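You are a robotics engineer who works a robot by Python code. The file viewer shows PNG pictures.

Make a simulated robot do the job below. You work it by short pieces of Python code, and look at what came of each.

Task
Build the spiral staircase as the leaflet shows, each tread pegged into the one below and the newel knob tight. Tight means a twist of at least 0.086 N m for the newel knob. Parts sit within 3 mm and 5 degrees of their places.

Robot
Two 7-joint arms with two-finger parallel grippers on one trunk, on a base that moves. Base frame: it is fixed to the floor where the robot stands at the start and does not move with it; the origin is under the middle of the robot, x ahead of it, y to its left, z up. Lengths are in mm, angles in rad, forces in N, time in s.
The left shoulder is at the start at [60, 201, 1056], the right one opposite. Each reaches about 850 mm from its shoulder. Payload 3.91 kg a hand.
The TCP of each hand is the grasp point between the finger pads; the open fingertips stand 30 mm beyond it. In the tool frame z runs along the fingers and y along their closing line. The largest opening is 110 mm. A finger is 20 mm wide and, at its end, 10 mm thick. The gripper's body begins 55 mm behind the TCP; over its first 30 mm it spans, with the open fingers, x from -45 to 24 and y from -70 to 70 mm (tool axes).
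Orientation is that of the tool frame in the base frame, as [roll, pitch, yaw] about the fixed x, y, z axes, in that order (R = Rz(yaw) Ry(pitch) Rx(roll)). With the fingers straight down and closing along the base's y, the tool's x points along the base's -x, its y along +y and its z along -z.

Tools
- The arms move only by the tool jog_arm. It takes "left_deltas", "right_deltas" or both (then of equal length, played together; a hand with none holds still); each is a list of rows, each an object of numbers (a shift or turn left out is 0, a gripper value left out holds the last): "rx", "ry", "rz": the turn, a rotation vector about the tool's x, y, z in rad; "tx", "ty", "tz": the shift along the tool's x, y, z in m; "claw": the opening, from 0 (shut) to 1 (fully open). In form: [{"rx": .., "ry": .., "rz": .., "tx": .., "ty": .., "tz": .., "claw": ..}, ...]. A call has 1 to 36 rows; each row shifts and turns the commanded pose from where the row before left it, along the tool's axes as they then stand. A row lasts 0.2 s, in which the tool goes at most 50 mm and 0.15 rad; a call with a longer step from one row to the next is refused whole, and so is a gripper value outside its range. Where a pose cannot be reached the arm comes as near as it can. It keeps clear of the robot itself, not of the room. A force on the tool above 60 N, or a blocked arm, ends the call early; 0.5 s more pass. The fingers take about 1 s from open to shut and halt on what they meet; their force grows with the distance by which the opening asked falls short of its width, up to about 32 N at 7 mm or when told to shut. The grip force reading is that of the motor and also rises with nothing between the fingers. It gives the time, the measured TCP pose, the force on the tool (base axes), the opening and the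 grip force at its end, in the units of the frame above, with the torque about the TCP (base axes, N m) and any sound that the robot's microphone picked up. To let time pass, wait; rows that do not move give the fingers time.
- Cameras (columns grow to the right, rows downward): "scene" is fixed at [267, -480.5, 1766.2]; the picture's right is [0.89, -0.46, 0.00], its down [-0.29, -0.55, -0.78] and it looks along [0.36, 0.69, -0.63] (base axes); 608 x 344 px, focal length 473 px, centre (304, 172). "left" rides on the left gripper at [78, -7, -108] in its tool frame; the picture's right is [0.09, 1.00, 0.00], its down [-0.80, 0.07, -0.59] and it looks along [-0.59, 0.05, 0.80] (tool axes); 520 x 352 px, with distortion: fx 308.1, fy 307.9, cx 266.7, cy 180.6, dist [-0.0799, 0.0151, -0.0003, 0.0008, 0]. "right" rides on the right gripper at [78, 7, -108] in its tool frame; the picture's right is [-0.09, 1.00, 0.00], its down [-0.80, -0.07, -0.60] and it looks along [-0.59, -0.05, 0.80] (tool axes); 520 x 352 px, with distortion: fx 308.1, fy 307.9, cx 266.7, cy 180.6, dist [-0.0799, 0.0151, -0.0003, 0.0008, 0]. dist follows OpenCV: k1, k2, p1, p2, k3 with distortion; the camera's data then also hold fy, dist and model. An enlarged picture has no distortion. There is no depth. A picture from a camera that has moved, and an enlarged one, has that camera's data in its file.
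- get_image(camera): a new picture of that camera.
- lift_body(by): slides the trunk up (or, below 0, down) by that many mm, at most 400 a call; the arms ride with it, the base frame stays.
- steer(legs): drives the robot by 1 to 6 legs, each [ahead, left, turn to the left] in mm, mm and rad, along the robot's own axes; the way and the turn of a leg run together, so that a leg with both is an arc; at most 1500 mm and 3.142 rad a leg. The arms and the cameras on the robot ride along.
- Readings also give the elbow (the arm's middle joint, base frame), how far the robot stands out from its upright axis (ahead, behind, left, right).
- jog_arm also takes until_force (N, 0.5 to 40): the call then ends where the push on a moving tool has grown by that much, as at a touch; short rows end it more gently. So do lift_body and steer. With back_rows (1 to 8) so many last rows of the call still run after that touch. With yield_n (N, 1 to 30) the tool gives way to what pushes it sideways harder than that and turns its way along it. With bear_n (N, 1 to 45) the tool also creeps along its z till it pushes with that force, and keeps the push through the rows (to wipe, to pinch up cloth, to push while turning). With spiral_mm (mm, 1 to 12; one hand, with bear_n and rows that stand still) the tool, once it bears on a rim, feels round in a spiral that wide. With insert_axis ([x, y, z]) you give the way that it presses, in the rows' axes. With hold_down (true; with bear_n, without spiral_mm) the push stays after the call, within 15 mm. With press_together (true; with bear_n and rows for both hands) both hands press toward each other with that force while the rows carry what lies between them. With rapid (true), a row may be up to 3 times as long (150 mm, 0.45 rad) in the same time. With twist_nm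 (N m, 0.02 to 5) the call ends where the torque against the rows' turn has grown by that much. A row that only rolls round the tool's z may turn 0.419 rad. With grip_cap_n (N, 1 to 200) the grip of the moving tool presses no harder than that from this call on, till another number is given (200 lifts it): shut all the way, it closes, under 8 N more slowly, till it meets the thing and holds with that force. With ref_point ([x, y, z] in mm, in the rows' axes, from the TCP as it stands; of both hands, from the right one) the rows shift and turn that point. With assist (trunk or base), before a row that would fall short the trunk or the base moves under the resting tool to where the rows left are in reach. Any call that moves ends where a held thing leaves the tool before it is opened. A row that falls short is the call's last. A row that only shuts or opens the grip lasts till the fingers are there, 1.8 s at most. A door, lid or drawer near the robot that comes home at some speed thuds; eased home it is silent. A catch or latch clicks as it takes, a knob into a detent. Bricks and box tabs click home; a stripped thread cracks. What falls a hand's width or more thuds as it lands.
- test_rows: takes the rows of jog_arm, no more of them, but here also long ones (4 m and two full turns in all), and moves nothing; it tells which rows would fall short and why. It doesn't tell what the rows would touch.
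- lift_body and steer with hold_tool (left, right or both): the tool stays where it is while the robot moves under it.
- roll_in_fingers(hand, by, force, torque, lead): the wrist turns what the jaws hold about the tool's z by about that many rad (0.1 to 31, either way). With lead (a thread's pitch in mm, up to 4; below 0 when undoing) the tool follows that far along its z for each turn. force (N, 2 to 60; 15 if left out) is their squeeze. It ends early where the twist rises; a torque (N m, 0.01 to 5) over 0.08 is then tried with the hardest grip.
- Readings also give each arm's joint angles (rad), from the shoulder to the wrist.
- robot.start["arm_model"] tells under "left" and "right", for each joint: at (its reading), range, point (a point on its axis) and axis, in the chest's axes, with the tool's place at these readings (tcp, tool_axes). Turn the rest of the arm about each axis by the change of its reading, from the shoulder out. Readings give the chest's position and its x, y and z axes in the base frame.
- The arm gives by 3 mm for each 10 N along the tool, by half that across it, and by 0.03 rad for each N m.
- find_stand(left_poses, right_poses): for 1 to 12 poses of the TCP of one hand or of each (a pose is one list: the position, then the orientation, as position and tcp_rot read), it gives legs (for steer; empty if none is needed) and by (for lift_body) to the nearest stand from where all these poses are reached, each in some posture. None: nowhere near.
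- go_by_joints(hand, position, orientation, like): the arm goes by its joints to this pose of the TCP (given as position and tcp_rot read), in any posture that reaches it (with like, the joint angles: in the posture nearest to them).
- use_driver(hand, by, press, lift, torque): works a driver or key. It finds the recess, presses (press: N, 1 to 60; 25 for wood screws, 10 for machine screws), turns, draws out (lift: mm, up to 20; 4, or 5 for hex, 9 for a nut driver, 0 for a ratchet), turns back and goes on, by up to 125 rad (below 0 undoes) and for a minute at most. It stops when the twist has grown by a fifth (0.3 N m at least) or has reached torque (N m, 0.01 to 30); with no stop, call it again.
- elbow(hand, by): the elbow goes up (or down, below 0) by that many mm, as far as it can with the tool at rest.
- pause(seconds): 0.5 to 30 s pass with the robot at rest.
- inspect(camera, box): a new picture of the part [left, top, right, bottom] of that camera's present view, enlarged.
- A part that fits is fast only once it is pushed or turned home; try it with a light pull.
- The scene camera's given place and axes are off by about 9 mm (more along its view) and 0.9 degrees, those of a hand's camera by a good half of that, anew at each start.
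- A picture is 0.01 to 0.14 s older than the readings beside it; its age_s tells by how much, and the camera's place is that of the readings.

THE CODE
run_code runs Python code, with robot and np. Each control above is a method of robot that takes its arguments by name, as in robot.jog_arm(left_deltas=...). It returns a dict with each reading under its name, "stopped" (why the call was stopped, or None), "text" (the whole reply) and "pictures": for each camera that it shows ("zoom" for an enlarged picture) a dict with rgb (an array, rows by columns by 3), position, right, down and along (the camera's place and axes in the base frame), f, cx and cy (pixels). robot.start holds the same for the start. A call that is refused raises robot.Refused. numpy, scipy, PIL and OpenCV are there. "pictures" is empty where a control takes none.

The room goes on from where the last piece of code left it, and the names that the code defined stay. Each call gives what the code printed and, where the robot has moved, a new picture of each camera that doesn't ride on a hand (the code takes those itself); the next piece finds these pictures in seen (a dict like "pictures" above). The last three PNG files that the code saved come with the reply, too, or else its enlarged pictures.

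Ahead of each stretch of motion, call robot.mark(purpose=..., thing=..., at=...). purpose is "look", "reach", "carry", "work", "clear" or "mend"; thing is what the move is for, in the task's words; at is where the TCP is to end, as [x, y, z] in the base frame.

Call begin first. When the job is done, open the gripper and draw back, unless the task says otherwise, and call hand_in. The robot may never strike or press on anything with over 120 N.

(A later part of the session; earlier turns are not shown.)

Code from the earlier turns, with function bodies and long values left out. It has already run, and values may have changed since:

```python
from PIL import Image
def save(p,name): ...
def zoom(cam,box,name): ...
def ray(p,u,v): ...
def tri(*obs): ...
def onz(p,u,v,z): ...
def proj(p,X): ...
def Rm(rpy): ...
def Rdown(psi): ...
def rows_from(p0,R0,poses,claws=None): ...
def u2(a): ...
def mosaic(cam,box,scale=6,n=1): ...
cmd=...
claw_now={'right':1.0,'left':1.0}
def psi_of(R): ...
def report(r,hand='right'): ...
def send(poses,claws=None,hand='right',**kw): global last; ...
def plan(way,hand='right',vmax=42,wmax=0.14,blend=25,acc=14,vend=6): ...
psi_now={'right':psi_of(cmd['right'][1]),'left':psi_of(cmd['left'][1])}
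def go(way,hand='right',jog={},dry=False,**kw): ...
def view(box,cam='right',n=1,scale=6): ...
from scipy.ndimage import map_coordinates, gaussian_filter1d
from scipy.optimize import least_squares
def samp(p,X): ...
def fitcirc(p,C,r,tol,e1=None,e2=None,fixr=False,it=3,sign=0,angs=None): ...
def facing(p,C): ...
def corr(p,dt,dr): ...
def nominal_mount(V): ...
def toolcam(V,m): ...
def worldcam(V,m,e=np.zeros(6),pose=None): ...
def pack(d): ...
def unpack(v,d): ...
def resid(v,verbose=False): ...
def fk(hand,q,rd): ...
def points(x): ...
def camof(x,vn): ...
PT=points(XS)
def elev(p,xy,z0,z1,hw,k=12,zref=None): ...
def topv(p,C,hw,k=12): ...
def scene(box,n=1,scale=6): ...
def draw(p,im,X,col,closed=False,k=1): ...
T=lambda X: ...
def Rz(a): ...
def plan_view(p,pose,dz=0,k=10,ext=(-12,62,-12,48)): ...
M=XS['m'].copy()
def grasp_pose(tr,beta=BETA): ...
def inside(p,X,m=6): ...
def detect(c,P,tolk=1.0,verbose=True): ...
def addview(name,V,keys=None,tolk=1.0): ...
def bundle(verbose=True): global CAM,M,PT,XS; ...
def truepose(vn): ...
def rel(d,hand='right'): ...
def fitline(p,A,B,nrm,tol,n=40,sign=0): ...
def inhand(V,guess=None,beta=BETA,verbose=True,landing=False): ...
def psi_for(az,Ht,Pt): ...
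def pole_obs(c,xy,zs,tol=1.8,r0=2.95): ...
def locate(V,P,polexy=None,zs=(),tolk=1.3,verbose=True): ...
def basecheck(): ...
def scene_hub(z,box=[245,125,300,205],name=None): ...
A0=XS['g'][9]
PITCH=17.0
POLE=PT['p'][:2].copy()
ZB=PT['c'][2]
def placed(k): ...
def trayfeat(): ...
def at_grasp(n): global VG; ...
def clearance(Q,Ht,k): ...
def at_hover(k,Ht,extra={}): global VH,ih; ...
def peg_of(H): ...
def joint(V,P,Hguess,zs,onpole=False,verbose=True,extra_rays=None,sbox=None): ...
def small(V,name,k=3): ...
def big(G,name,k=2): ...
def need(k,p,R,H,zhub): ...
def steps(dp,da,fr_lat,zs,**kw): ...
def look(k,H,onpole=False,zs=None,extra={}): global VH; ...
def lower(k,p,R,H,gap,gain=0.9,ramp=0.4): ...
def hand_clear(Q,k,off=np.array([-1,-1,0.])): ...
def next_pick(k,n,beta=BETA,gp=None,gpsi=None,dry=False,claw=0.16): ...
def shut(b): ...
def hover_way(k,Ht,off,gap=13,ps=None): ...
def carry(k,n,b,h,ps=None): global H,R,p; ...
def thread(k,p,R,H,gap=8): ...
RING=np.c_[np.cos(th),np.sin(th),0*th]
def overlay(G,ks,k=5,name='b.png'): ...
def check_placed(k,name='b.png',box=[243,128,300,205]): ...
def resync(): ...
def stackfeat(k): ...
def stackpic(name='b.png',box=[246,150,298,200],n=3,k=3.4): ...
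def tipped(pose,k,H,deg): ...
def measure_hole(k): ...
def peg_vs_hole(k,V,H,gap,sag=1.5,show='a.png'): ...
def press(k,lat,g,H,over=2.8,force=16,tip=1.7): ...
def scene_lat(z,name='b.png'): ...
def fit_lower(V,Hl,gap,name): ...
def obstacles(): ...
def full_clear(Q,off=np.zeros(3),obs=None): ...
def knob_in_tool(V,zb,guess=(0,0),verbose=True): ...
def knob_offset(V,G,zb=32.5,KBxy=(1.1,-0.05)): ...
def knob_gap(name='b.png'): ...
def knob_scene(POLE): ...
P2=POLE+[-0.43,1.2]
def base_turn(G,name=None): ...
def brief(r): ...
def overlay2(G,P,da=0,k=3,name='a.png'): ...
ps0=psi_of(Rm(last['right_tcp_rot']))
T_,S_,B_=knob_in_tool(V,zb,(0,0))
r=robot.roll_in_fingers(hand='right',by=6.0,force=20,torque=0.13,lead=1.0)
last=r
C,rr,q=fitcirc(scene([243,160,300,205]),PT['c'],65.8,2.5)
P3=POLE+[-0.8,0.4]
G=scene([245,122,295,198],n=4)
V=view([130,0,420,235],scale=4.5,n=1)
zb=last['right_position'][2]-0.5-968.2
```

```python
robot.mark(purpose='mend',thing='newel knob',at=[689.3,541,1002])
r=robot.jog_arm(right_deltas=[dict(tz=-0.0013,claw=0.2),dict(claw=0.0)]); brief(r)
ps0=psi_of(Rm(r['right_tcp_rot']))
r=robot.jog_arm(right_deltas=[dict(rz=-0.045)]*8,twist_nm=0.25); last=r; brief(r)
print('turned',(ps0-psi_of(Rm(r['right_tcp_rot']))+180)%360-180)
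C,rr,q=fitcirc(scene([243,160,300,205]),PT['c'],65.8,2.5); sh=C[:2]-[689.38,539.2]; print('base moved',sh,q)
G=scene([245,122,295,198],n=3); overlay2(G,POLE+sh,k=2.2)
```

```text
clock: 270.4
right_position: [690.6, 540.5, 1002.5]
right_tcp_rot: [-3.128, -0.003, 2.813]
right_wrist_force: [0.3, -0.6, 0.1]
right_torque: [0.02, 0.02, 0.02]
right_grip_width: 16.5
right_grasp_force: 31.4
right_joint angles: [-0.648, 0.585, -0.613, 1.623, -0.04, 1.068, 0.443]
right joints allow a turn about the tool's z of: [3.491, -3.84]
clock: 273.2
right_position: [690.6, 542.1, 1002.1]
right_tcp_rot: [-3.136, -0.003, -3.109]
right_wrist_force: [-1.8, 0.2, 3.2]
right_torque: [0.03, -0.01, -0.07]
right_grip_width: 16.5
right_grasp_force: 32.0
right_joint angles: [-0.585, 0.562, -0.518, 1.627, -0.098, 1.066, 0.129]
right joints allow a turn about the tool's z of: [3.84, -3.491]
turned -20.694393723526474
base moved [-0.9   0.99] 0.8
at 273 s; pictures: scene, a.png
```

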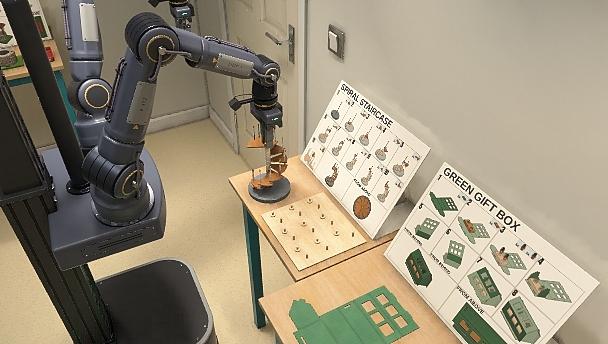

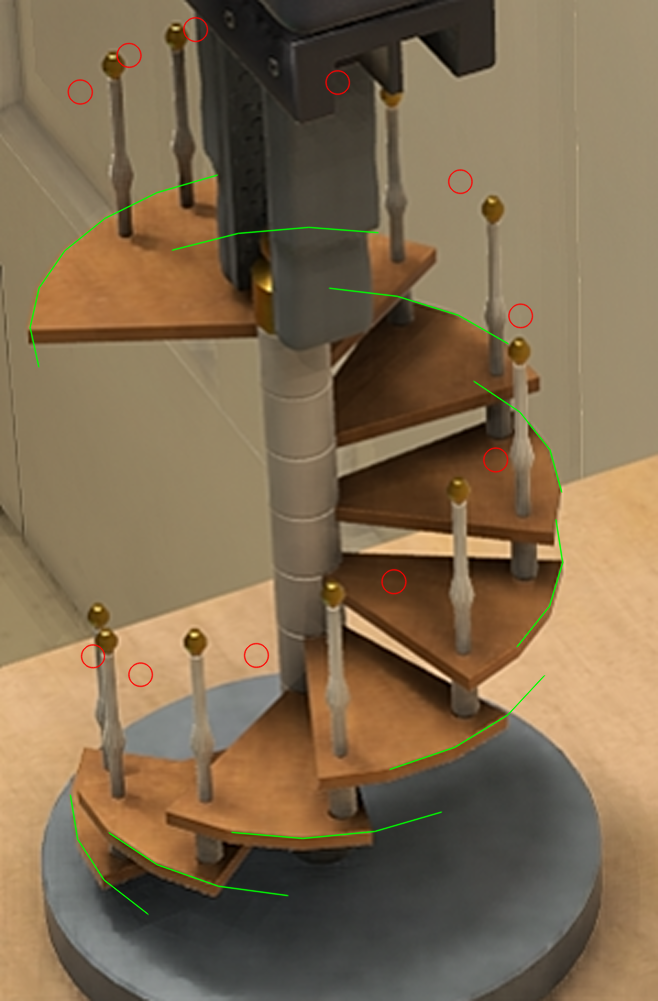

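```python
robot.mark(purpose='work',thing='newel knob',at=[689.3,541.5,1001.5])
def tq(n=6):
    t=[robot.pause(seconds=0.5)['right_torque'][2] for _ in range(n)]; print('torque z',t,'mean %.3f'%np.mean(t)); return np.mean(t)
r=robot.jog_arm(right_deltas=[dict(rz=0.04)]*4,bear_n=8,twist_nm=0.2); last=r; brief(r); print('psi',psi_of(Rm(r['right_tcp_rot'])))
G=scene([245,122,295,198],n=3); overlay2(G,POLE+sh,da=-20.5,k=2.0)
```

```text
clock: 274.6
right_position: [690.8, 542.0, 1002.1]
right_tcp_rot: [-3.134, -0.005, 3.027]
right_wrist_force: [-2.3, -0.1, 7.4]
right_torque: [0.02, 0.04, 0.06]
right_grip_width: 16.5
right_grasp_force: 32.3
right_joint angles: [-0.606, 0.572, -0.552, 1.621, -0.077, 1.07, 0.26]
right joints allow a turn about the tool's z of: [3.665, -3.665]
psi 173.4343245861002
at 275 s; pictures: scene, a.png
```

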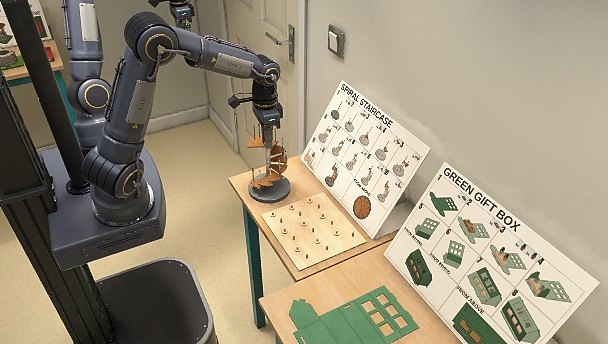

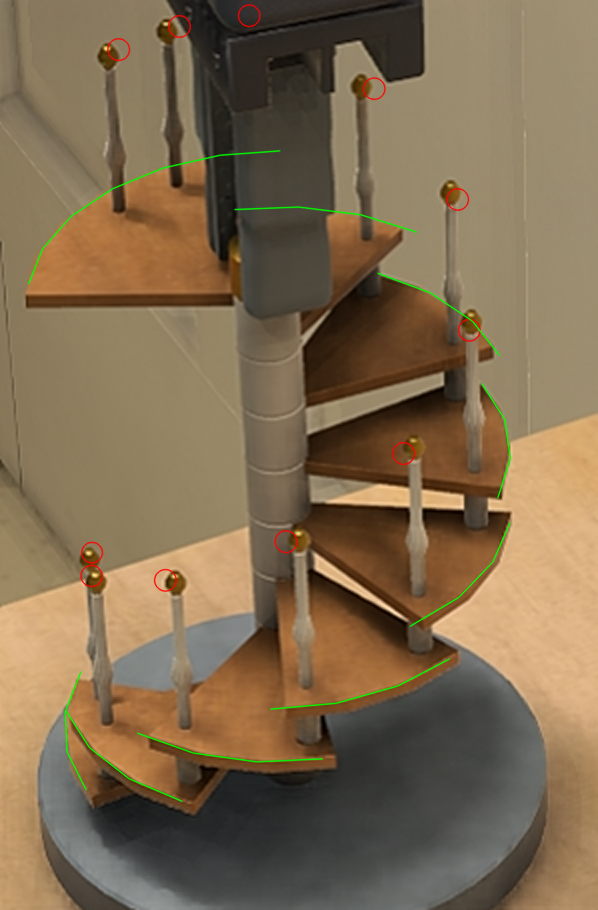

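```python
def azimuths(P,da0,G=None):
    G=G or scene([245,122,295,198],n=5); out=[]
    for j in range(9):
        for a in ([0] if j<8 else [0,20,40]):
            best=None
            for d in np.arange(-8,8.01,0.2):
                X=np.r_[P+50*u2(A0+36*j+da0+d+a),ZB+PITCH*(j+1)+45]; e1,e2=facing(G,X); D=RING[:,:1]*e1+RING[:,1:2]*e2
                def gold(I): return (I[:,0]-I[:,2]*1.6)/(I.sum(1)+40)
                s_=np.mean(np.r_[gold(samp(G,X+1.9*D)),gold(samp(G,X+1.2*D))])-np.mean(gold(samp(G,X+3.2*D)))
                if best is None or s_>best[0]: best=(s_,d)
            out.append('%d%s: %.1f%s'%(j,'' if a==0 else '+%d'%a,da0+best[1],'' if best[0]>0.2 else '?'))
    print(' | '.join(out)); return G
azimuths(POLE+sh,-18)
r=robot.jog_arm(right_deltas=[dict(rz=0.03)]*20,bear_n=8,twist_nm=0.095); last=r; brief(r); print('psi',psi_of(Rm(r['right_tcp_rot'])))
C,rr,q=fitcirc(scene([243,160,300,205]),PT['c'],65.8,2.5); sh=C[:2]-[689.38,539.2]; print('base moved',sh,q)
G=azimuths(POLE+sh,-20); overlay2(G,POLE+sh,da=-20.5,k=2.0)
```

```text
0: -17.6 | 1: -17.0 | 2: -17.2 | 3: -17.4 | 4: -17.0? | 5: -16.8 | 6: -16.4 | 7: -16.4 | 8: -10.4? | 8+20: -16.6 | 8+40: -16.2
clock: 278.7
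right_position: [691.7, 541.2, 1002.1]
right_tcp_rot: [-3.132, -0.003, 2.754]
right_wrist_force: [-2.2, -0.3, 1.7]
right_torque: [0.03, -0.01, 0.0]
right_grip_width: 16.5
right_grasp_force: 32.2
right_joint angles: [-0.644, 0.586, -0.613, 1.62, -0.035, 1.072, 0.499]
right joints allow a turn about the tool's z of: [3.316, -4.014]
stopped in row 11 (right hand): the torque grew by the amount asked; the commanded pose is now the measured one
psi 157.7925767790287
base moved [-0.75  1.05] 0.8166666666666667
0: -18.0 | 1: -18.0 | 2: -18.8 | 3: -19.4 | 4: -20.2? | 5: -21.0 | 6: -21.8 | 7: -22.4 | 8: -12.2? | 8+20: -22.8? | 8+40: -22.6
at 279 s; pictures: scene, a.png
```

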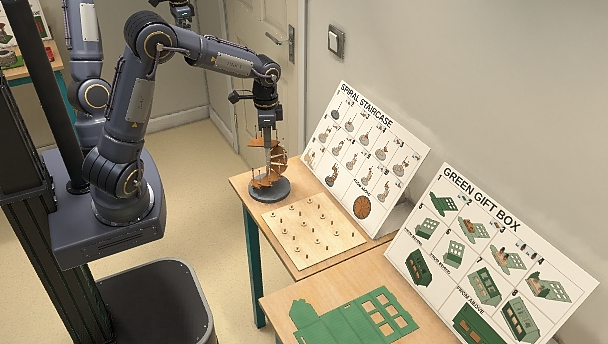

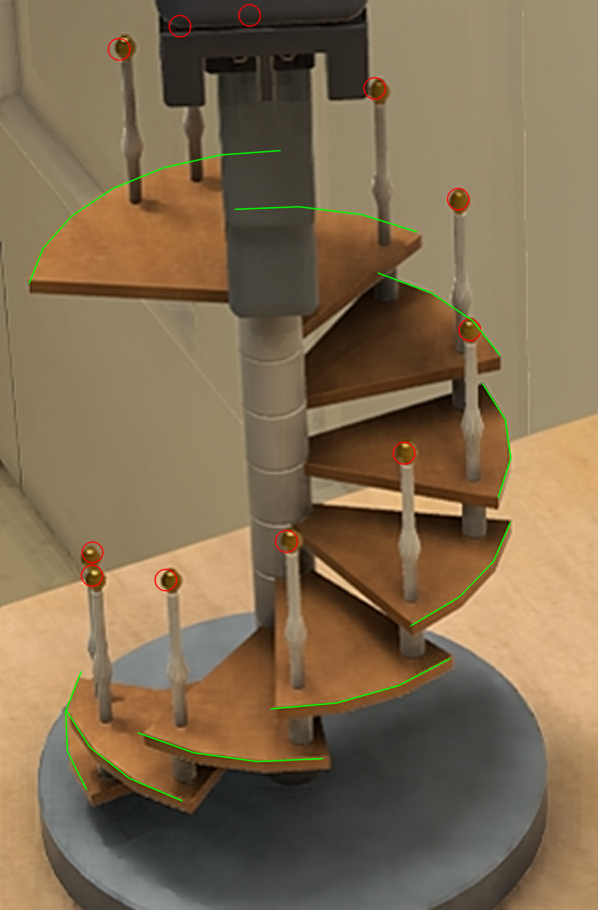

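```python
r=robot.jog_arm(right_deltas=[dict(rz=0.0)]*3+[dict(rz=0.015)]*20,bear_n=8,twist_nm=0.135); last=r; brief(r); print('psi',psi_of(Rm(r['right_tcp_rot'])))
C,rr,q=fitcirc(scene([243,160,300,205]),PT['c'],65.8,2.5); sh=C[:2]-[689.38,539.2]; print('base moved',sh,q)
G=azimuths(POLE+sh,-21); overlay2(G,POLE+sh,da=-18,k=2.0)
```

```text
clock: 280.3
right_position: [691.4, 541.3, 1002.1]
right_tcp_rot: [-3.132, -0.007, 2.747]
right_wrist_force: [0.1, -1.1, 0.1]
right_torque: [0.05, -0.05, 0.0]
right_grip_width: 16.5
right_grasp_force: 31.9
right_joint angles: [-0.648, 0.586, -0.613, 1.621, -0.035, 1.072, 0.506]
right joints allow a turn about the tool's z of: [3.316, -4.014]
stopped in row 6 (right hand): the torque grew by the amount asked; the commanded pose is now the measured one
psi 157.39150632243712
base moved [-0.81  0.97] 0.8083333333333333
0: -17.6 | 1: -17.8 | 2: -18.8 | 3: -19.8 | 4: -20.6? | 5: -21.2 | 6: -21.6 | 7: -22.0 | 8: -29.0? | 8+20: -22.6? | 8+40: -22.0
at 280 s; pictures: scene, a.png
```

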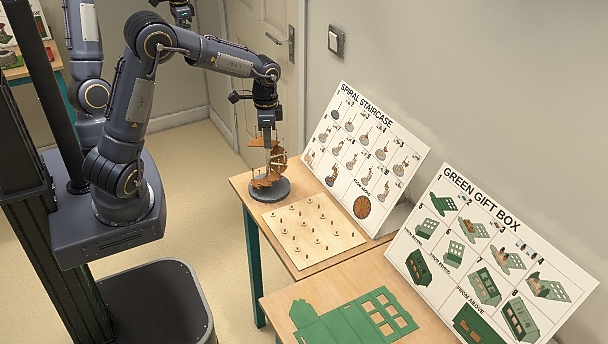

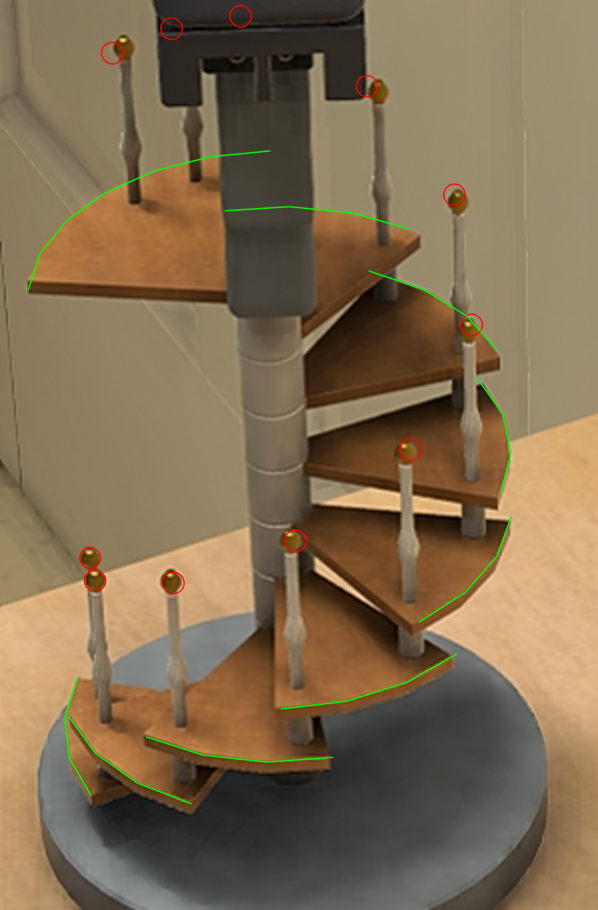

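```python
VT0=view([200,80,350,235],scale=6,n=2); VT0['tcp']=(np.array(last['right_position']),Rm(last['right_tcp_rot']))
P4=POLE+sh; AL=A0+36*8-22.3; bal=P4+50*u2(AL); PSL=AL+70
Rn=Rm(last['right_tcp_rot']); cmd['right']=[np.array(last['right_position']),Rn]; psi_now['right']=psi_of(Rn); claw_now['right']=0.24
g8=np.r_[bal-3*u2(PSL),968.1+38]; c0=cmd['right'][0].copy(); offL=np.array([-1.0,0.3,0.3])
way=[(np.r_[c0[:2],1066],psi_now['right'],0.24),(np.r_[(g8-offL)[:2],1066],PSL,0.15),(g8-offL,PSL,0.15)]
kw=dict(blend=[12,12],vend=3,vmax=28,acc=11); Q=plan(way,**kw); print(Q,g8)
robot.mark(purpose='mend',thing='landing tread',at=g8.tolist())
send([rel([0,0,0])],[0.24])
r=go(way,**kw)
VL=view([130,0,420,235],scale=4.5); small(VL,'a.png',2)
tc=toolcam(VL,M); zb=r['right_position'][2]-0.4-(968.55+45)
best=max((fitcirc(tc,np.array([3+i,j,zb]),2.55,0.6,*facing(tc,np.array([3,0,zb])),it=3,fixr=True) for i in(-2,-1,0,1,2) for j in (-2,-1,0,1,2)),key=lambda t:t[2]); print('ball',best)
```

```text
[[ 691.4   541.3  1009.66  157.39    0.24]
 [ 691.4   541.3  1028.01  157.39    0.24]
 [ 691.4   541.3  1055.49  157.41    0.24]
 [ 691.8   542.15 1066.    163.97    0.24]
 [ 692.28  543.17 1066.    171.84    0.24]
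 [ 692.76  544.18 1066.    179.71    0.23]
 [ 693.24  545.2  1066.    187.59    0.23]
 [ 693.72  546.22 1066.    195.46    0.23]
 [ 694.2   547.23 1066.    203.33    0.23]
 [ 694.68  548.25 1066.    211.2     0.23]
 [ 695.16  549.26 1066.    219.07    0.22]
 [ 695.64  550.28 1066.    226.94    0.22]
 [ 696.11  551.3  1066.    234.82    0.22]
 [ 696.59  552.31 1066.    242.69    0.22]
 [ 697.07  553.33 1066.    250.56    0.22]
 [ 697.55  554.35 1066.    258.43    0.21]
 [ 698.03  555.36 1066.    266.3     0.21]
 [ 698.51  556.38 1066.    274.18    0.21]
 [ 698.99  557.4  1066.    282.05    0.21]
 [ 699.47  558.41 1066.    289.92    0.2 ]
 [ 699.95  559.43 1066.    297.79    0.2 ]
 [ 700.43  560.45 1066.    305.66    0.2 ]
 [ 700.91  561.46 1066.    313.53    0.2 ]
 [ 701.39  562.48 1066.    321.41    0.2 ]
 [ 701.87  563.5  1066.    329.28    0.19]
 [ 702.35  564.51 1066.    337.15    0.19]
 [ 702.83  565.53 1066.    345.02    0.19]
 [ 703.3   566.54 1066.    352.89    0.19]
 [ 703.78  567.56 1066.    360.77    0.19]
 [ 704.26  568.58 1066.    368.64    0.18]
 [ 704.74  569.59 1066.    376.51    0.18]
 [ 705.22  570.61 1066.    384.38    0.18]
 [ 705.7   571.63 1066.    392.25    0.18]
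 [ 706.18  572.64 1066.    400.13    0.18]
 [ 706.66  573.66 1066.    408.      0.17]
 [ 707.14  574.68 1066.    415.87    0.17]
 [ 707.62  575.69 1066.    423.74    0.17]
 [ 708.1   576.71 1066.    431.61    0.17]
 [ 708.58  577.73 1066.    439.48    0.17]
 [ 709.06  578.74 1066.    447.36    0.16]
 [ 709.54  579.76 1066.    455.23    0.16]
 [ 710.02  580.78 1066.    463.1     0.16]
 [ 710.49  581.79 1066.    470.97    0.16]
 [ 710.97  582.81 1066.    478.84    0.15]
 [ 711.45  583.83 1066.    486.72    0.15]
 [ 711.93  584.84 1065.58  494.59    0.15]
 [ 712.07  585.14 1040.54  496.88    0.15]
 [ 712.07  585.14 1020.32  496.88    0.15]
 [ 712.07  585.14 1008.74  496.88    0.15]
 [ 712.07  585.14 1005.8   496.88    0.15]] [ 711.07  585.44 1006.1 ]
t 281.0 stop None | pos [ 691.7  541.5 1002. ] psi 157.39 zax [-10.53  -7.09] | meas-cmd [ 0.3  0.2 -0.1] [-0.05  0.02  0.  ] | F [0.2, 0.2, -0.7] T [0.0, 0.0, -0.04] w 26.1 g 0.0 j7 0.506
   >> right joints allow a turn about the tool's z of: [3.316, -4.014]
t 289.4 stop None | pos [ 705.4  574.2 1065.8] psi 49.73 zax [-0.45  0.38] | meas-cmd [-1.74 -0.48 -0.2 ] [ 0.02  0.03 -6.14] | F [-0.3, -0.3, 0.8] T [-0.01, 0.01, 0.02] w 19.6 g 0.0 j7 -3.009
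   >> right hand out of reach, approached as far as the arm can: row 36 (row 36: joint 6, 7 at its end (1 is at the shoulder); short by 1.0 mm and 0.105 rad)
   >> right joints allow a turn about the tool's z of: [6.283, 0.0]
t 290.5 stop None | pos [ 703.2  575.6 1064.8] psi 50.13 zax [-1.59 -1.27] | meas-cmd [-8.87 -9.54 59.  ] [ -0.13   0.02 -86.75] | F [-0.1, 0.7, -0.6] T [0.02, -0.02, 0.01] w 18.7 g 0.0 j7 -3.012
   >> right hand out of reach, approached as far as the arm can: row 1 (row 1: joint 6, 7 at its end (1 is at the shoulder); short by 2.0 mm and 0.14 rad)
   >> right joints allow a turn about the tool's z of: [6.283, 0.0]
ball (array([ 1.25,  1.87, 50.5 ]), 2.55, 0.675)
at 291 s; pictures: scene, a.png
```

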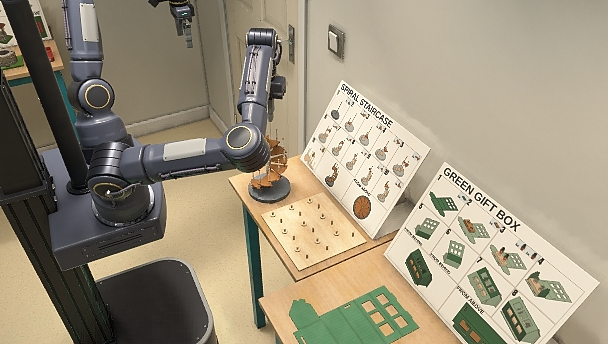

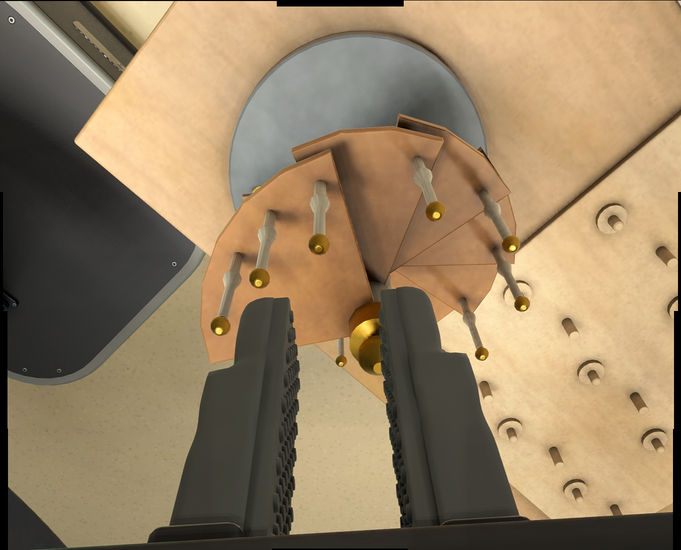

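```python
brief(last); print(last['right_elbow'])
Rn=Rm(last['right_tcp_rot']); cmd['right']=[np.array(last['right_position']),Rn]; psi_now['right']=psi_of(Rn)+360; claw_now['right']=0.17
AL=(A0+36*8-22.3)%360; PSL=AL+250; g8=np.r_[bal+3*u2(PSL),968.1+38]
way=[(np.r_[(g8-offL)[:2],1064],PSL,0.15),(g8-offL,PSL,0.15)]
kw=dict(blend=[12],vend=3,vmax=28,acc=11); Q=plan(way,**kw); print(Q,g8)
print(robot.test_rows(right_deltas=rows_from(*cmd['right'],[(x[:3],Rdown(x[3])) for x in Q]))['text'])
```

```text
clock: 290.5
right_position: [703.2, 575.6, 1064.8]
right_tcp_rot: [3.142, 0.002, 0.875]
right_wrist_force: [-0.1, 0.7, -0.6]
right_torque: [0.02, -0.02, 0.01]
right_grip_width: 18.7
right_grasp_force: 0.0
right_joint angles: [0.421, 1.159, 1.662, 1.447, -1.353, 2.005, -3.012]
right hand out of reach, approached as far as the arm can: row 1 (row 1: joint 6, 7 at its end (1 is at the shoulder); short by 2.0 mm and 0.14 rad)
right joints allow a turn about the tool's z of: [6.283, 0.0]
[549.2, 339.2, 1139.2]
[[ 703.4   575.81 1064.78  408.04    0.17]
 [ 703.88  576.33 1064.74  402.95    0.17]
 [ 704.61  577.11 1064.67  395.34    0.17]
 [ 705.33  577.89 1064.61  387.72    0.17]
 [ 706.06  578.67 1064.54  380.1     0.16]
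 [ 706.78  579.45 1064.48  372.49    0.16]
 [ 707.51  580.23 1064.41  364.87    0.16]
 [ 708.23  581.01 1064.35  357.25    0.16]
 [ 708.96  581.79 1064.28  349.64    0.16]
 [ 709.68  582.57 1064.22  342.02    0.16]
 [ 710.41  583.35 1064.15  334.41    0.15]
 [ 711.13  584.12 1064.08  326.79    0.15]
 [ 711.85  584.9  1063.6   319.17    0.15]
 [ 712.07  585.14 1039.41  316.88    0.15]
 [ 712.07  585.14 1019.85  316.88    0.15]
 [ 712.07  585.14 1008.65  316.88    0.15]
 [ 712.07  585.14 1005.8   316.88    0.15]] [ 711.07  585.44 1006.1 ]
every row is in reach
at 291 s; pictures: scene
```

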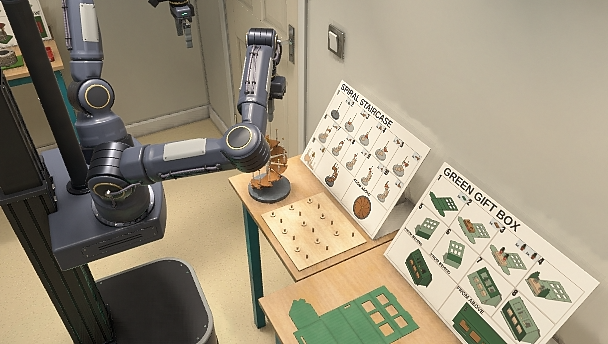

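```python
VTOP=view([130,0,420,235],scale=5,n=2)
r=go([(np.r_[(g8-offL)[:2],1060],PSL,0.15)],vend=4,vmax=28,acc=11); print(r['right_elbow'],r['right_joint angles'])
VL=view([130,0,420,235],scale=4.5); small(VL,'a.png',2)
def find_ball(c,X,span=3):
    cand=[]
    e1,e2=facing(c,X)
    for i in np.arange(-span,span+.1,1):
        for j in np.arange(-span,span+.1,1):
            try: cand.append(fitcirc(c,X+i*e1+j*e2,2.55,0.6,e1,e2,it=2,fixr=True))
            except Exception: pass
    return max(cand,key=lambda t:t[2])
tc=toolcam(VL,M); zb=r['right_position'][2]-0.4-(968.2+45); C,_,q=find_ball(tc,np.array([-3,0,zb])); C=tc['position']+(C-tc['position'])*(zb-tc['position'][2])/(C[2]-tc['position'][2]); print('ball in tool',C,q)
```

```text
t 293.9 stop None | pos [ 713.8  586.  1059.5] psi 316.86 zax [ 1.86 -0.94] | meas-cmd [ 1.73  0.86 -0.5 ] [-0.05 -0.11 -0.03] | F [0.8, -0.4, 0.0] T [-0.01, 0.01, 0.0] w 16.6 g 0.0 j7 -1.531
   >> right joints allow a turn about the tool's z of: [4.887, -1.571]
[506.0, 349.5, 1239.0] [0.325, 0.848, 1.178, 1.415, -1.012, 1.655, -1.531]
ball in tool [-4.    2.14 45.9 ] 0.8833333333333333
at 294 s; pictures: scene, a.png
```

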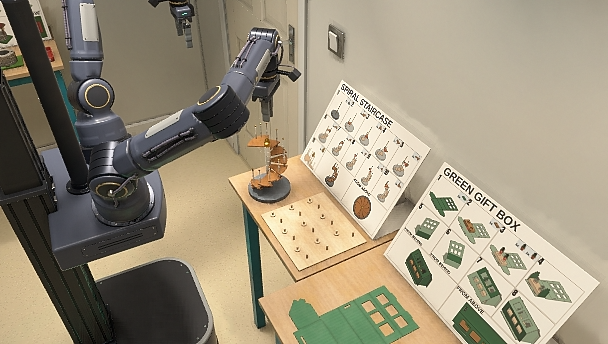

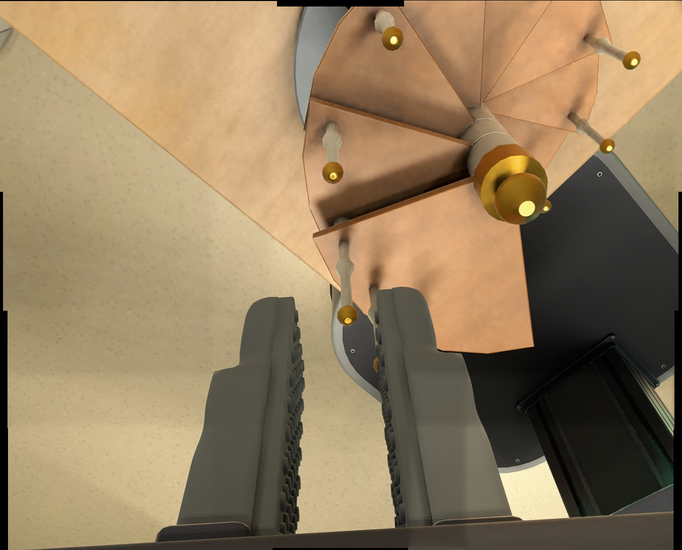

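```python
c=worldcam(VTOP,M); X=np.r_[P4+50*u2(A0-17.3),ZB]
im=topv(c,X,14,24); Image.fromarray(im).save('a.png')
Cr,rr,q=fitcirc(c,np.r_[P4,ZB],65.6,2.0,it=4,angs=np.arange(-10,130,2),fixr=True); print('rim centre',Cr-np.r_[P4,ZB],q)
cand=[fitcirc(c,X+[i,j,0],5.25,0.6,it=3,fixr=True,angs=np.arange(20,130,2)) for i in (-2,-1,0,1,2) for j in (-2,-1,0,1,2)]
for t in sorted(cand,key=lambda t:-t[2])[:6]: d=t[0][:2]-P4; print(t[0],t[2],'r',np.linalg.norm(d),'az off',np.degrees(np.arctan2(d[1],d[0]))-A0)
G=azimuths(P4,-20); overlay2(G,P4,da=-17.3,k=2.2,name='b.png')
# corner A of the first tread and the ball tops, in the same hand picture
for j,a in ((8,0),(8,20),(8,40),(7,0),(6,0),(5,0),(4,0),(2,0)):
    Xb=np.r_[P4+50*u2(A0+36*j+a-20),ZB+PITCH*(j+1)+45]; C,_,q=find_ball(c,Xb); C=c['position']+(C-c['position'])*(Xb[2]-c['position'][2])/(C[2]-c['position'][2]); d=C[:2]-P4
    print(j,a,'r %.1f az off %.1f q %.2f'%(np.linalg.norm(d),(np.degrees(np.arctan2(d[1],d[0]))-A0-36*j-a+180)%360-180,q))
```

```text
rim centre [0.15 0.96 0.  ] 0.2714285714285714
[648.14 570.37 815.55] 0.7090909090909091 r 50.23191967150577 az off -16.255148730130884
[648.04 570.4  815.55] 0.6727272727272727 r 50.33224583788785 az off -16.22645694657342
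[648.06 570.39 815.55] 0.6727272727272727 r 50.310155280149615 az off -16.22495275242366
[648.07 570.39 815.55] 0.6727272727272727 r 50.3019526328311 az off -16.231189958197547
[648.04 570.4  815.55] 0.6727272727272727 r 50.331485793585344 az off -16.21660127425315
[648.19 570.36 815.55] 0.6727272727272727 r 50.194924818867555 az off -16.28286821591496
0: -17.6 | 1: -17.6 | 2: -18.8 | 3: -19.4 | 4: -20.4? | 5: -21.2 | 6: -21.6 | 7: -21.8 | 8: -22.4 | 8+20: -22.2 | 8+40: -22.0
8 0 r 50.0 az off -22.2 q 1.00
8 20 r 50.3 az off -22.3 q 1.00
8 40 r 50.6 az off -22.6 q 0.97
7 0 r 49.7 az off -21.4 q 0.87
6 0 r 49.6 az off -21.0 q 0.78
5 0 r 49.5 az off -20.5 q 0.96
4 0 r 49.7 az off -20.2 q 0.92
2 0 r 50.0 az off -19.1 q 0.94
at 294 s; pictures: a.png, b.png
```

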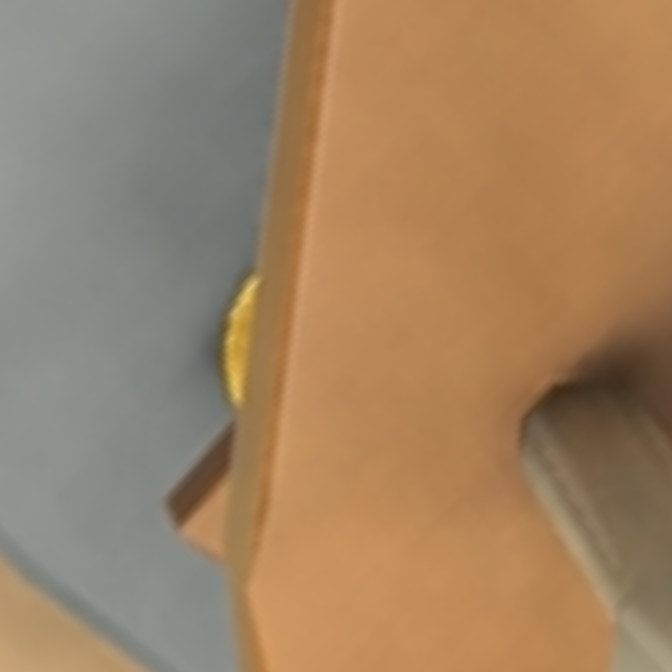

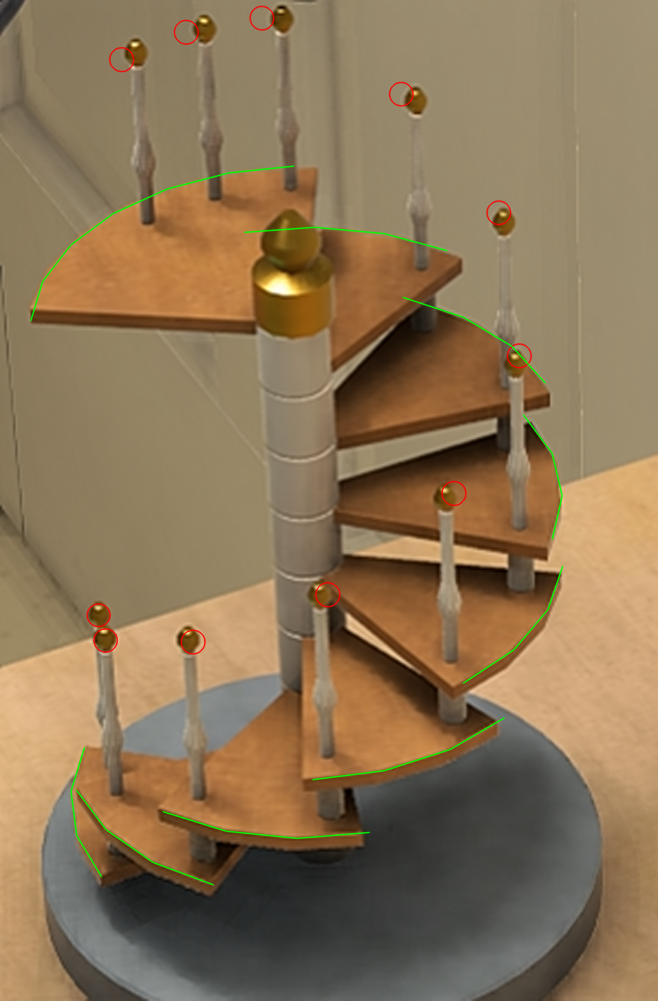

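```python
d=Rdown(PSL)@[-0.8,1.7,0]; c0=cmd['right'][0].copy()
r=go([(c0+d+[0,0,-12],PSL,None),(np.r_[(c0+d)[:2],1006.5],PSL,None)],vend=3,vmax=22,acc=9,blend=5)
VL=view([170,0,440,235],scale=5); small(VL,'a.png',2)
tc=toolcam(VL,M); zt=r['right_position'][2]-0.4; zb=zt-(968.2+45); C,_,q=find_ball(tc,np.array([-3,0,zb]),2); C=tc['position']+(C-tc['position'])*(zb-tc['position'][2])/(C[2]-tc['position'][2]); print('ball in tool',C,q); bL=C
T_,S_,B_=knob_in_tool(VL,zt-968.2,(C[0]+17.1,C[1]+47))
```

```text
t 295.4 stop None | pos [ 711.6  585.1 1006.4] psi 316.97 zax [ 3.33 -2.3 ] | meas-cmd [ 1.27  0.66 -0.1 ] [-0.13 -0.19  0.09] | F [-0.3, -0.5, 0.2] T [0.0, -0.02, 0.0] w 16.6 g 0.2 j7 -1.492
   >> right joints allow a turn about the tool's z of: [4.887, -1.571]
ball in tool [-3.13  0.06 -7.2 ] 0.8583333333333333
tip [13.41 46.97 10.8 ] r 2.00 q 1.00 | shoulder [12.86 47.35 26.8 ] r 8.98 q 0.88 | foot [13.37 47.   37.8 ] q 0.77
at 295 s; pictures: scene, a.png
```

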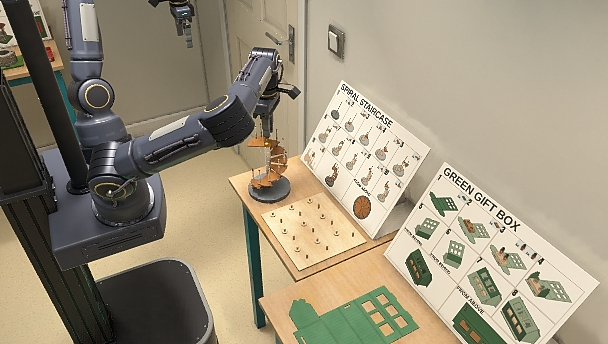

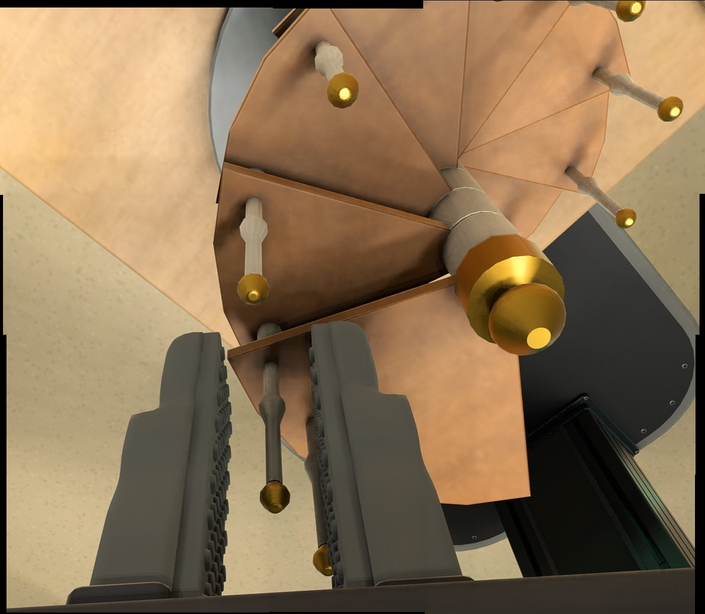

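```python
def knob_phase(V,zb,guess):
    T_,S_,B_=knob_in_tool(V,zb,guess,verbose=False); tc=toolcam(V,M); cdir=np.degrees(np.arctan2(*(tc['position']-B_)[1::-1]))
    a=cdir+np.arange(-55,56,1.0); D=np.c_[np.cos(np.radians(a)),np.sin(np.radians(a)),0*a]; rr=np.arange(7.6,9.9,0.02)
    I=samp(tc,B_+D[:,None,:]*rr[None,:,None]); g=np.linalg.norm(gaussian_filter1d(I,4,axis=1,order=1,mode='nearest'),axis=2); r_=rr[g.argmax(1)]; best=None
    for ph in np.arange(0,30,0.25):
        m=1/np.cos(np.radians((a-ph+15)%30-15)); f=lambda x:x[0]*m+x[1]*D[:,0]+x[2]*D[:,1]-r_
        s=least_squares(lambda x:np.r_[f(x),(x[0]-8.6)*2],[8.6,0,0],loss='cauchy',f_scale=0.04)
        if best is None or s.cost<best[0]: best=(s.cost,ph,s.x)
    w=(psi_of(V['tcp'][1])-best[1])%30; print('knob flats at %.1f deg (mod 30), cost %.3f'%(w,best[0]),best[2]); return w
knob_phase(VT0,33.4,(0.5,0)); knob_phase(VL,37.8,(13.4,47))
r=send([rel([0,0,0])],[0.0])
r=robot.jog_arm(right_deltas=[dict(rz=0.0)]*2+[dict(rz=-0.011)]*10+[dict(rz=0.0)],ref_point=[13.3,47.1,0],bear_n=6); last=r; brief(r)
C,rr,q=fitcirc(scene([243,160,300,205]),PT['c'],65.8,2.5); sh=C[:2]-[689.38,539.2]; print('base moved',sh,q)
G=azimuths(POLE+sh,-17); overlay2(G,POLE+sh,da=-16.5,k=2.2,name='b.png')
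V=view([170,0,440,235],scale=5); small(V,'a.png',2); knob_phase(V,37.8,(13.4,47))
```

```text
knob flats at 18.1 deg (mod 30), cost 0.084 [ 8.35  0.21 -0.02]
knob flats at 17.5 deg (mod 30), cost 0.050 [ 8.59 -0.05  0.04]
t 296.2 stop None | pos [ 711.2  585.1 1006.7] psi 316.97 zax [ 1.06 -1.8 ] | meas-cmd [0.87 0.66 0.2 ] [-0.1  -0.06  0.09] | F [-0.2, -0.3, -0.3] T [-0.03, 0.01, 0.03] w 2.9 g 31.8 j7 -1.491
   >> right joints allow a turn about the tool's z of: [4.887, -1.571]
clock: 299.0
right_position: [706.9, 587.6, 1006.5]
right_tcp_rot: [-3.14, -0.01, -0.642]
right_wrist_force: [0.9, -0.6, 6.5]
right_torque: [-0.21, 0.14, 0.06]
right_grip_width: 2.9
right_grasp_force: 31.4
right_joint angles: [0.374, 0.904, 1.154, 1.536, -1.077, 1.546, -1.578]
right joints allow a turn about the tool's z of: [6.109, -1.571]
base moved [-0.82  0.95] 0.7833333333333333
0: -17.6 | 1: -17.4 | 2: -18.0 | 3: -18.6 | 4: -18.6? | 5: -18.4 | 6: -17.0 | 7: -16.0 | 8: -24.6? | 8+20: -16.0 | 8+40: -16.6?
knob flats at 18.5 deg (mod 30), cost 0.057 [ 8.57 -0.06 -0.02]
at 299 s; pictures: scene, b.png, a.png
```

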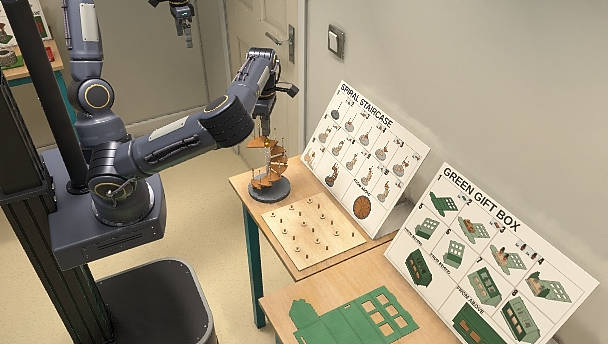

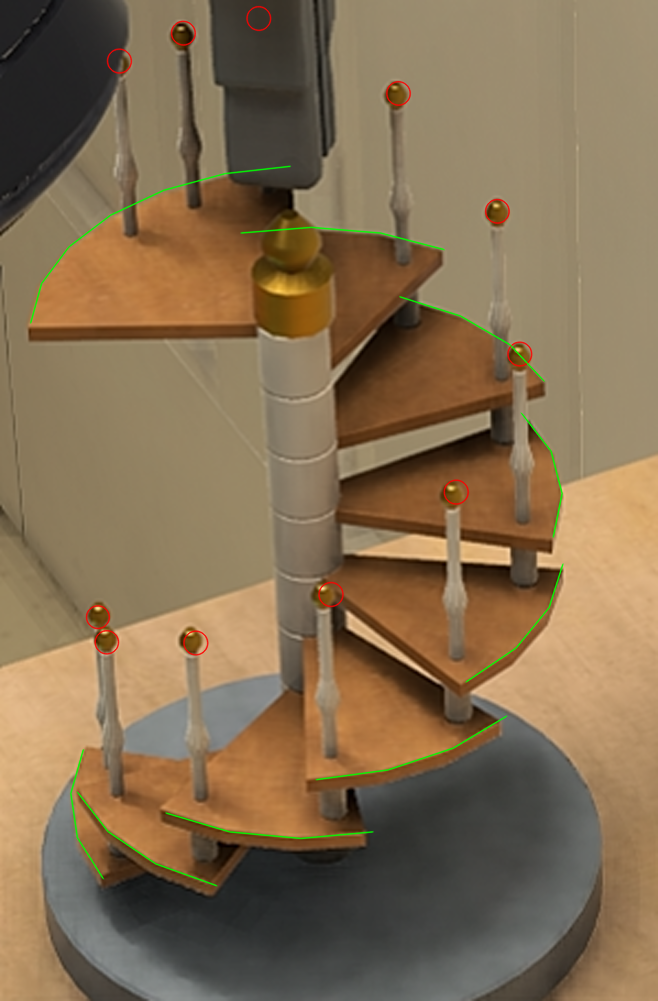

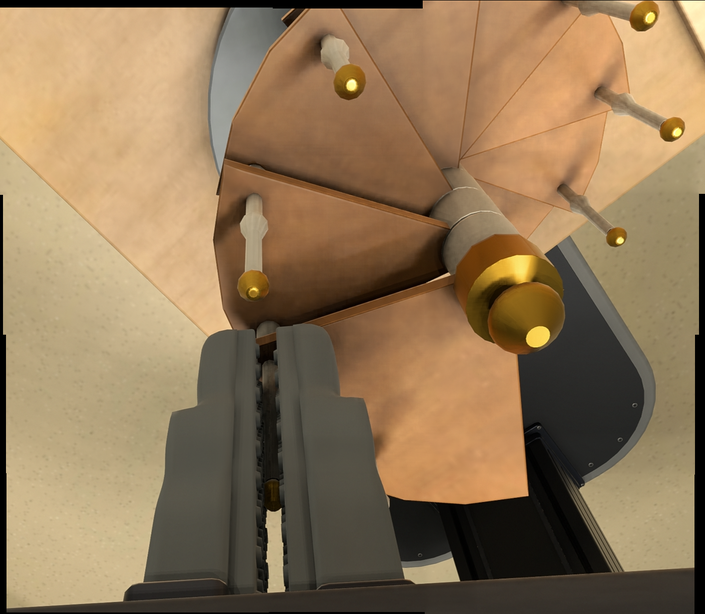

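```python
r=robot.jog_arm(right_deltas=[dict(rz=-0.008)]*2+[dict(rz=0.0)],ref_point=[13.3,47.1,0],bear_n=4); last=r
G=azimuths(POLE+sh,-17)
V=view([170,0,440,235],scale=5); knob_phase(V,37.8,(13.4,47))
Rn=Rm(r['right_tcp_rot']); cmd['right']=[np.array(r['right_position'])-[0,0,1.5],Rdown(psi_of(Rn))]; psi_now['right']=psi_of(Rn); claw_now['right']=0.14
c0=cmd['right'][0].copy(); end=np.array([640,660,1130.])
way=[(np.r_[c0[:2],1085],psi_now['right'],0.14),(end,psi_now['right'],0.6)]
kw=dict(blend=[18],vend=5,vmax=32,acc=11); Q=plan(way,**kw); print(Q)
print(robot.test_rows(right_deltas=rows_from(*cmd['right'],[(x[:3],Rdown(x[3])) for x in Q]))['text'])
```

```text
0: -17.6 | 1: -17.4 | 2: -18.0 | 3: -18.8 | 4: -18.4? | 5: -17.8 | 6: -16.4 | 7: -15.4 | 8: -24.4? | 8+20: -15.4 | 8+40: -19.4?
knob flats at 18.5 deg (mod 30), cost 0.055 [ 8.59 -0.07 -0.  ]
[[ 706.6   587.7  1012.36  324.02    0.14]
 [ 706.6   587.7  1030.23  324.02    0.14]
 [ 706.6   587.7  1058.62  324.02    0.14]
 [ 701.18  593.58 1087.01  324.02    0.18]
 [ 682.86  613.47 1101.04  324.02    0.3 ]
 [ 664.38  633.54 1113.53  324.02    0.43]
 [ 651.07  647.98 1122.52  324.02    0.52]
 [ 642.94  656.8  1128.01  324.02    0.58]
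 [ 640.    660.   1130.    324.02    0.6 ]]
every row is in reach
at 300 s; pictures: scene, 1871_zoom.png, 1872_zoom.png, 1873_zoom.png
```

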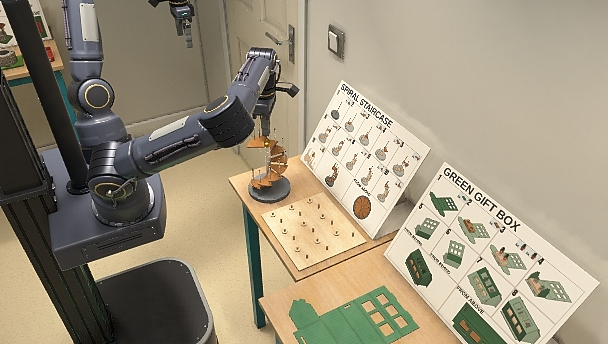

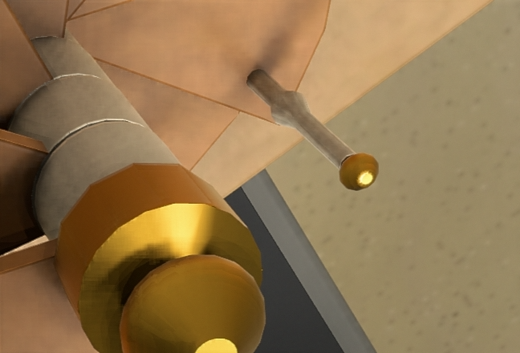

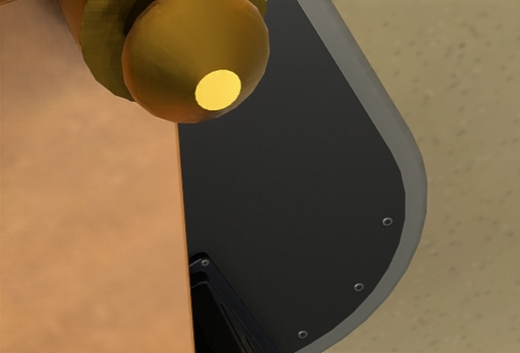

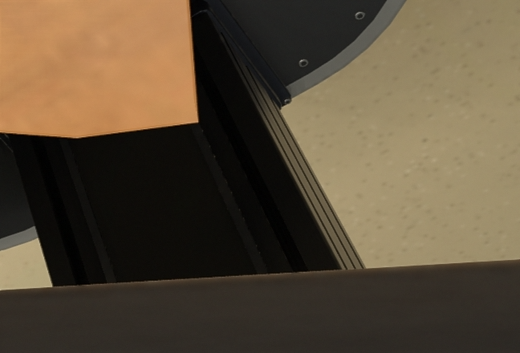

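```python
end=np.array([610,660,1140.]); way=[(np.r_[c0[:2],1085],psi_now['right'],0.14),(end,psi_now['right'],1.0)]
robot.mark(purpose='clear',thing='landing tread',at=end.tolist())
r=send([rel([0,0,0])],[0.13]); r=go(way,**kw)
C,rr,q=fitcirc(scene([243,160,300,205]),PT['c'],65.8,2.5); sh=C[:2]-[689.38,539.2]; print('base moved',sh,q)
G=azimuths(POLE+sh,-17); overlay2(G,POLE+sh,da=-16.8,k=2.2,name='b.png'); G=stackpic(name='a.png',box=[243,122,297,203],n=5,k=2.8)
Image.fromarray(elev(G,POLE+sh,955,1003,14,k=12,zref=968.55)).save('c.png')
```

```text
t 300.6 stop None | pos [ 706.4  587.3 1005.3] psi 324.02 zax [5.94 1.37] | meas-cmd [-0.2 -0.4  0.3] [ 0.08 -0.34  0.  ] | F [0.3, -0.6, -0.9] T [0.0, 0.0, 0.01] w 14.9 g 0.1 j7 -1.592
   >> right joints allow a turn about the tool's z of: [6.109, -1.396]
t 303.2 stop None | pos [ 610.1  658.1 1140.2] psi 323.96 zax [3.73 1.73] | meas-cmd [ 0.1 -1.9  0.2] [ 0.1  -0.21 -0.06] | F [-0.1, -0.1, -0.5] T [-0.01, 0.01, 0.0] w 109.5 g 0.1 j7 -1.374
   >> right joints allow a turn about the tool's z of: [4.712, -1.745]
base moved [-0.83  0.96] 0.7916666666666666
0: -17.8 | 1: -17.8 | 2: -18.2 | 3: -19.0 | 4: -18.4? | 5: -17.6 | 6: -16.4 | 7: -15.6 | 8: -16.0 | 8+20: -15.8 | 8+40: -15.2
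at 303 s; pictures: scene, b.png, a.png, c.png
```

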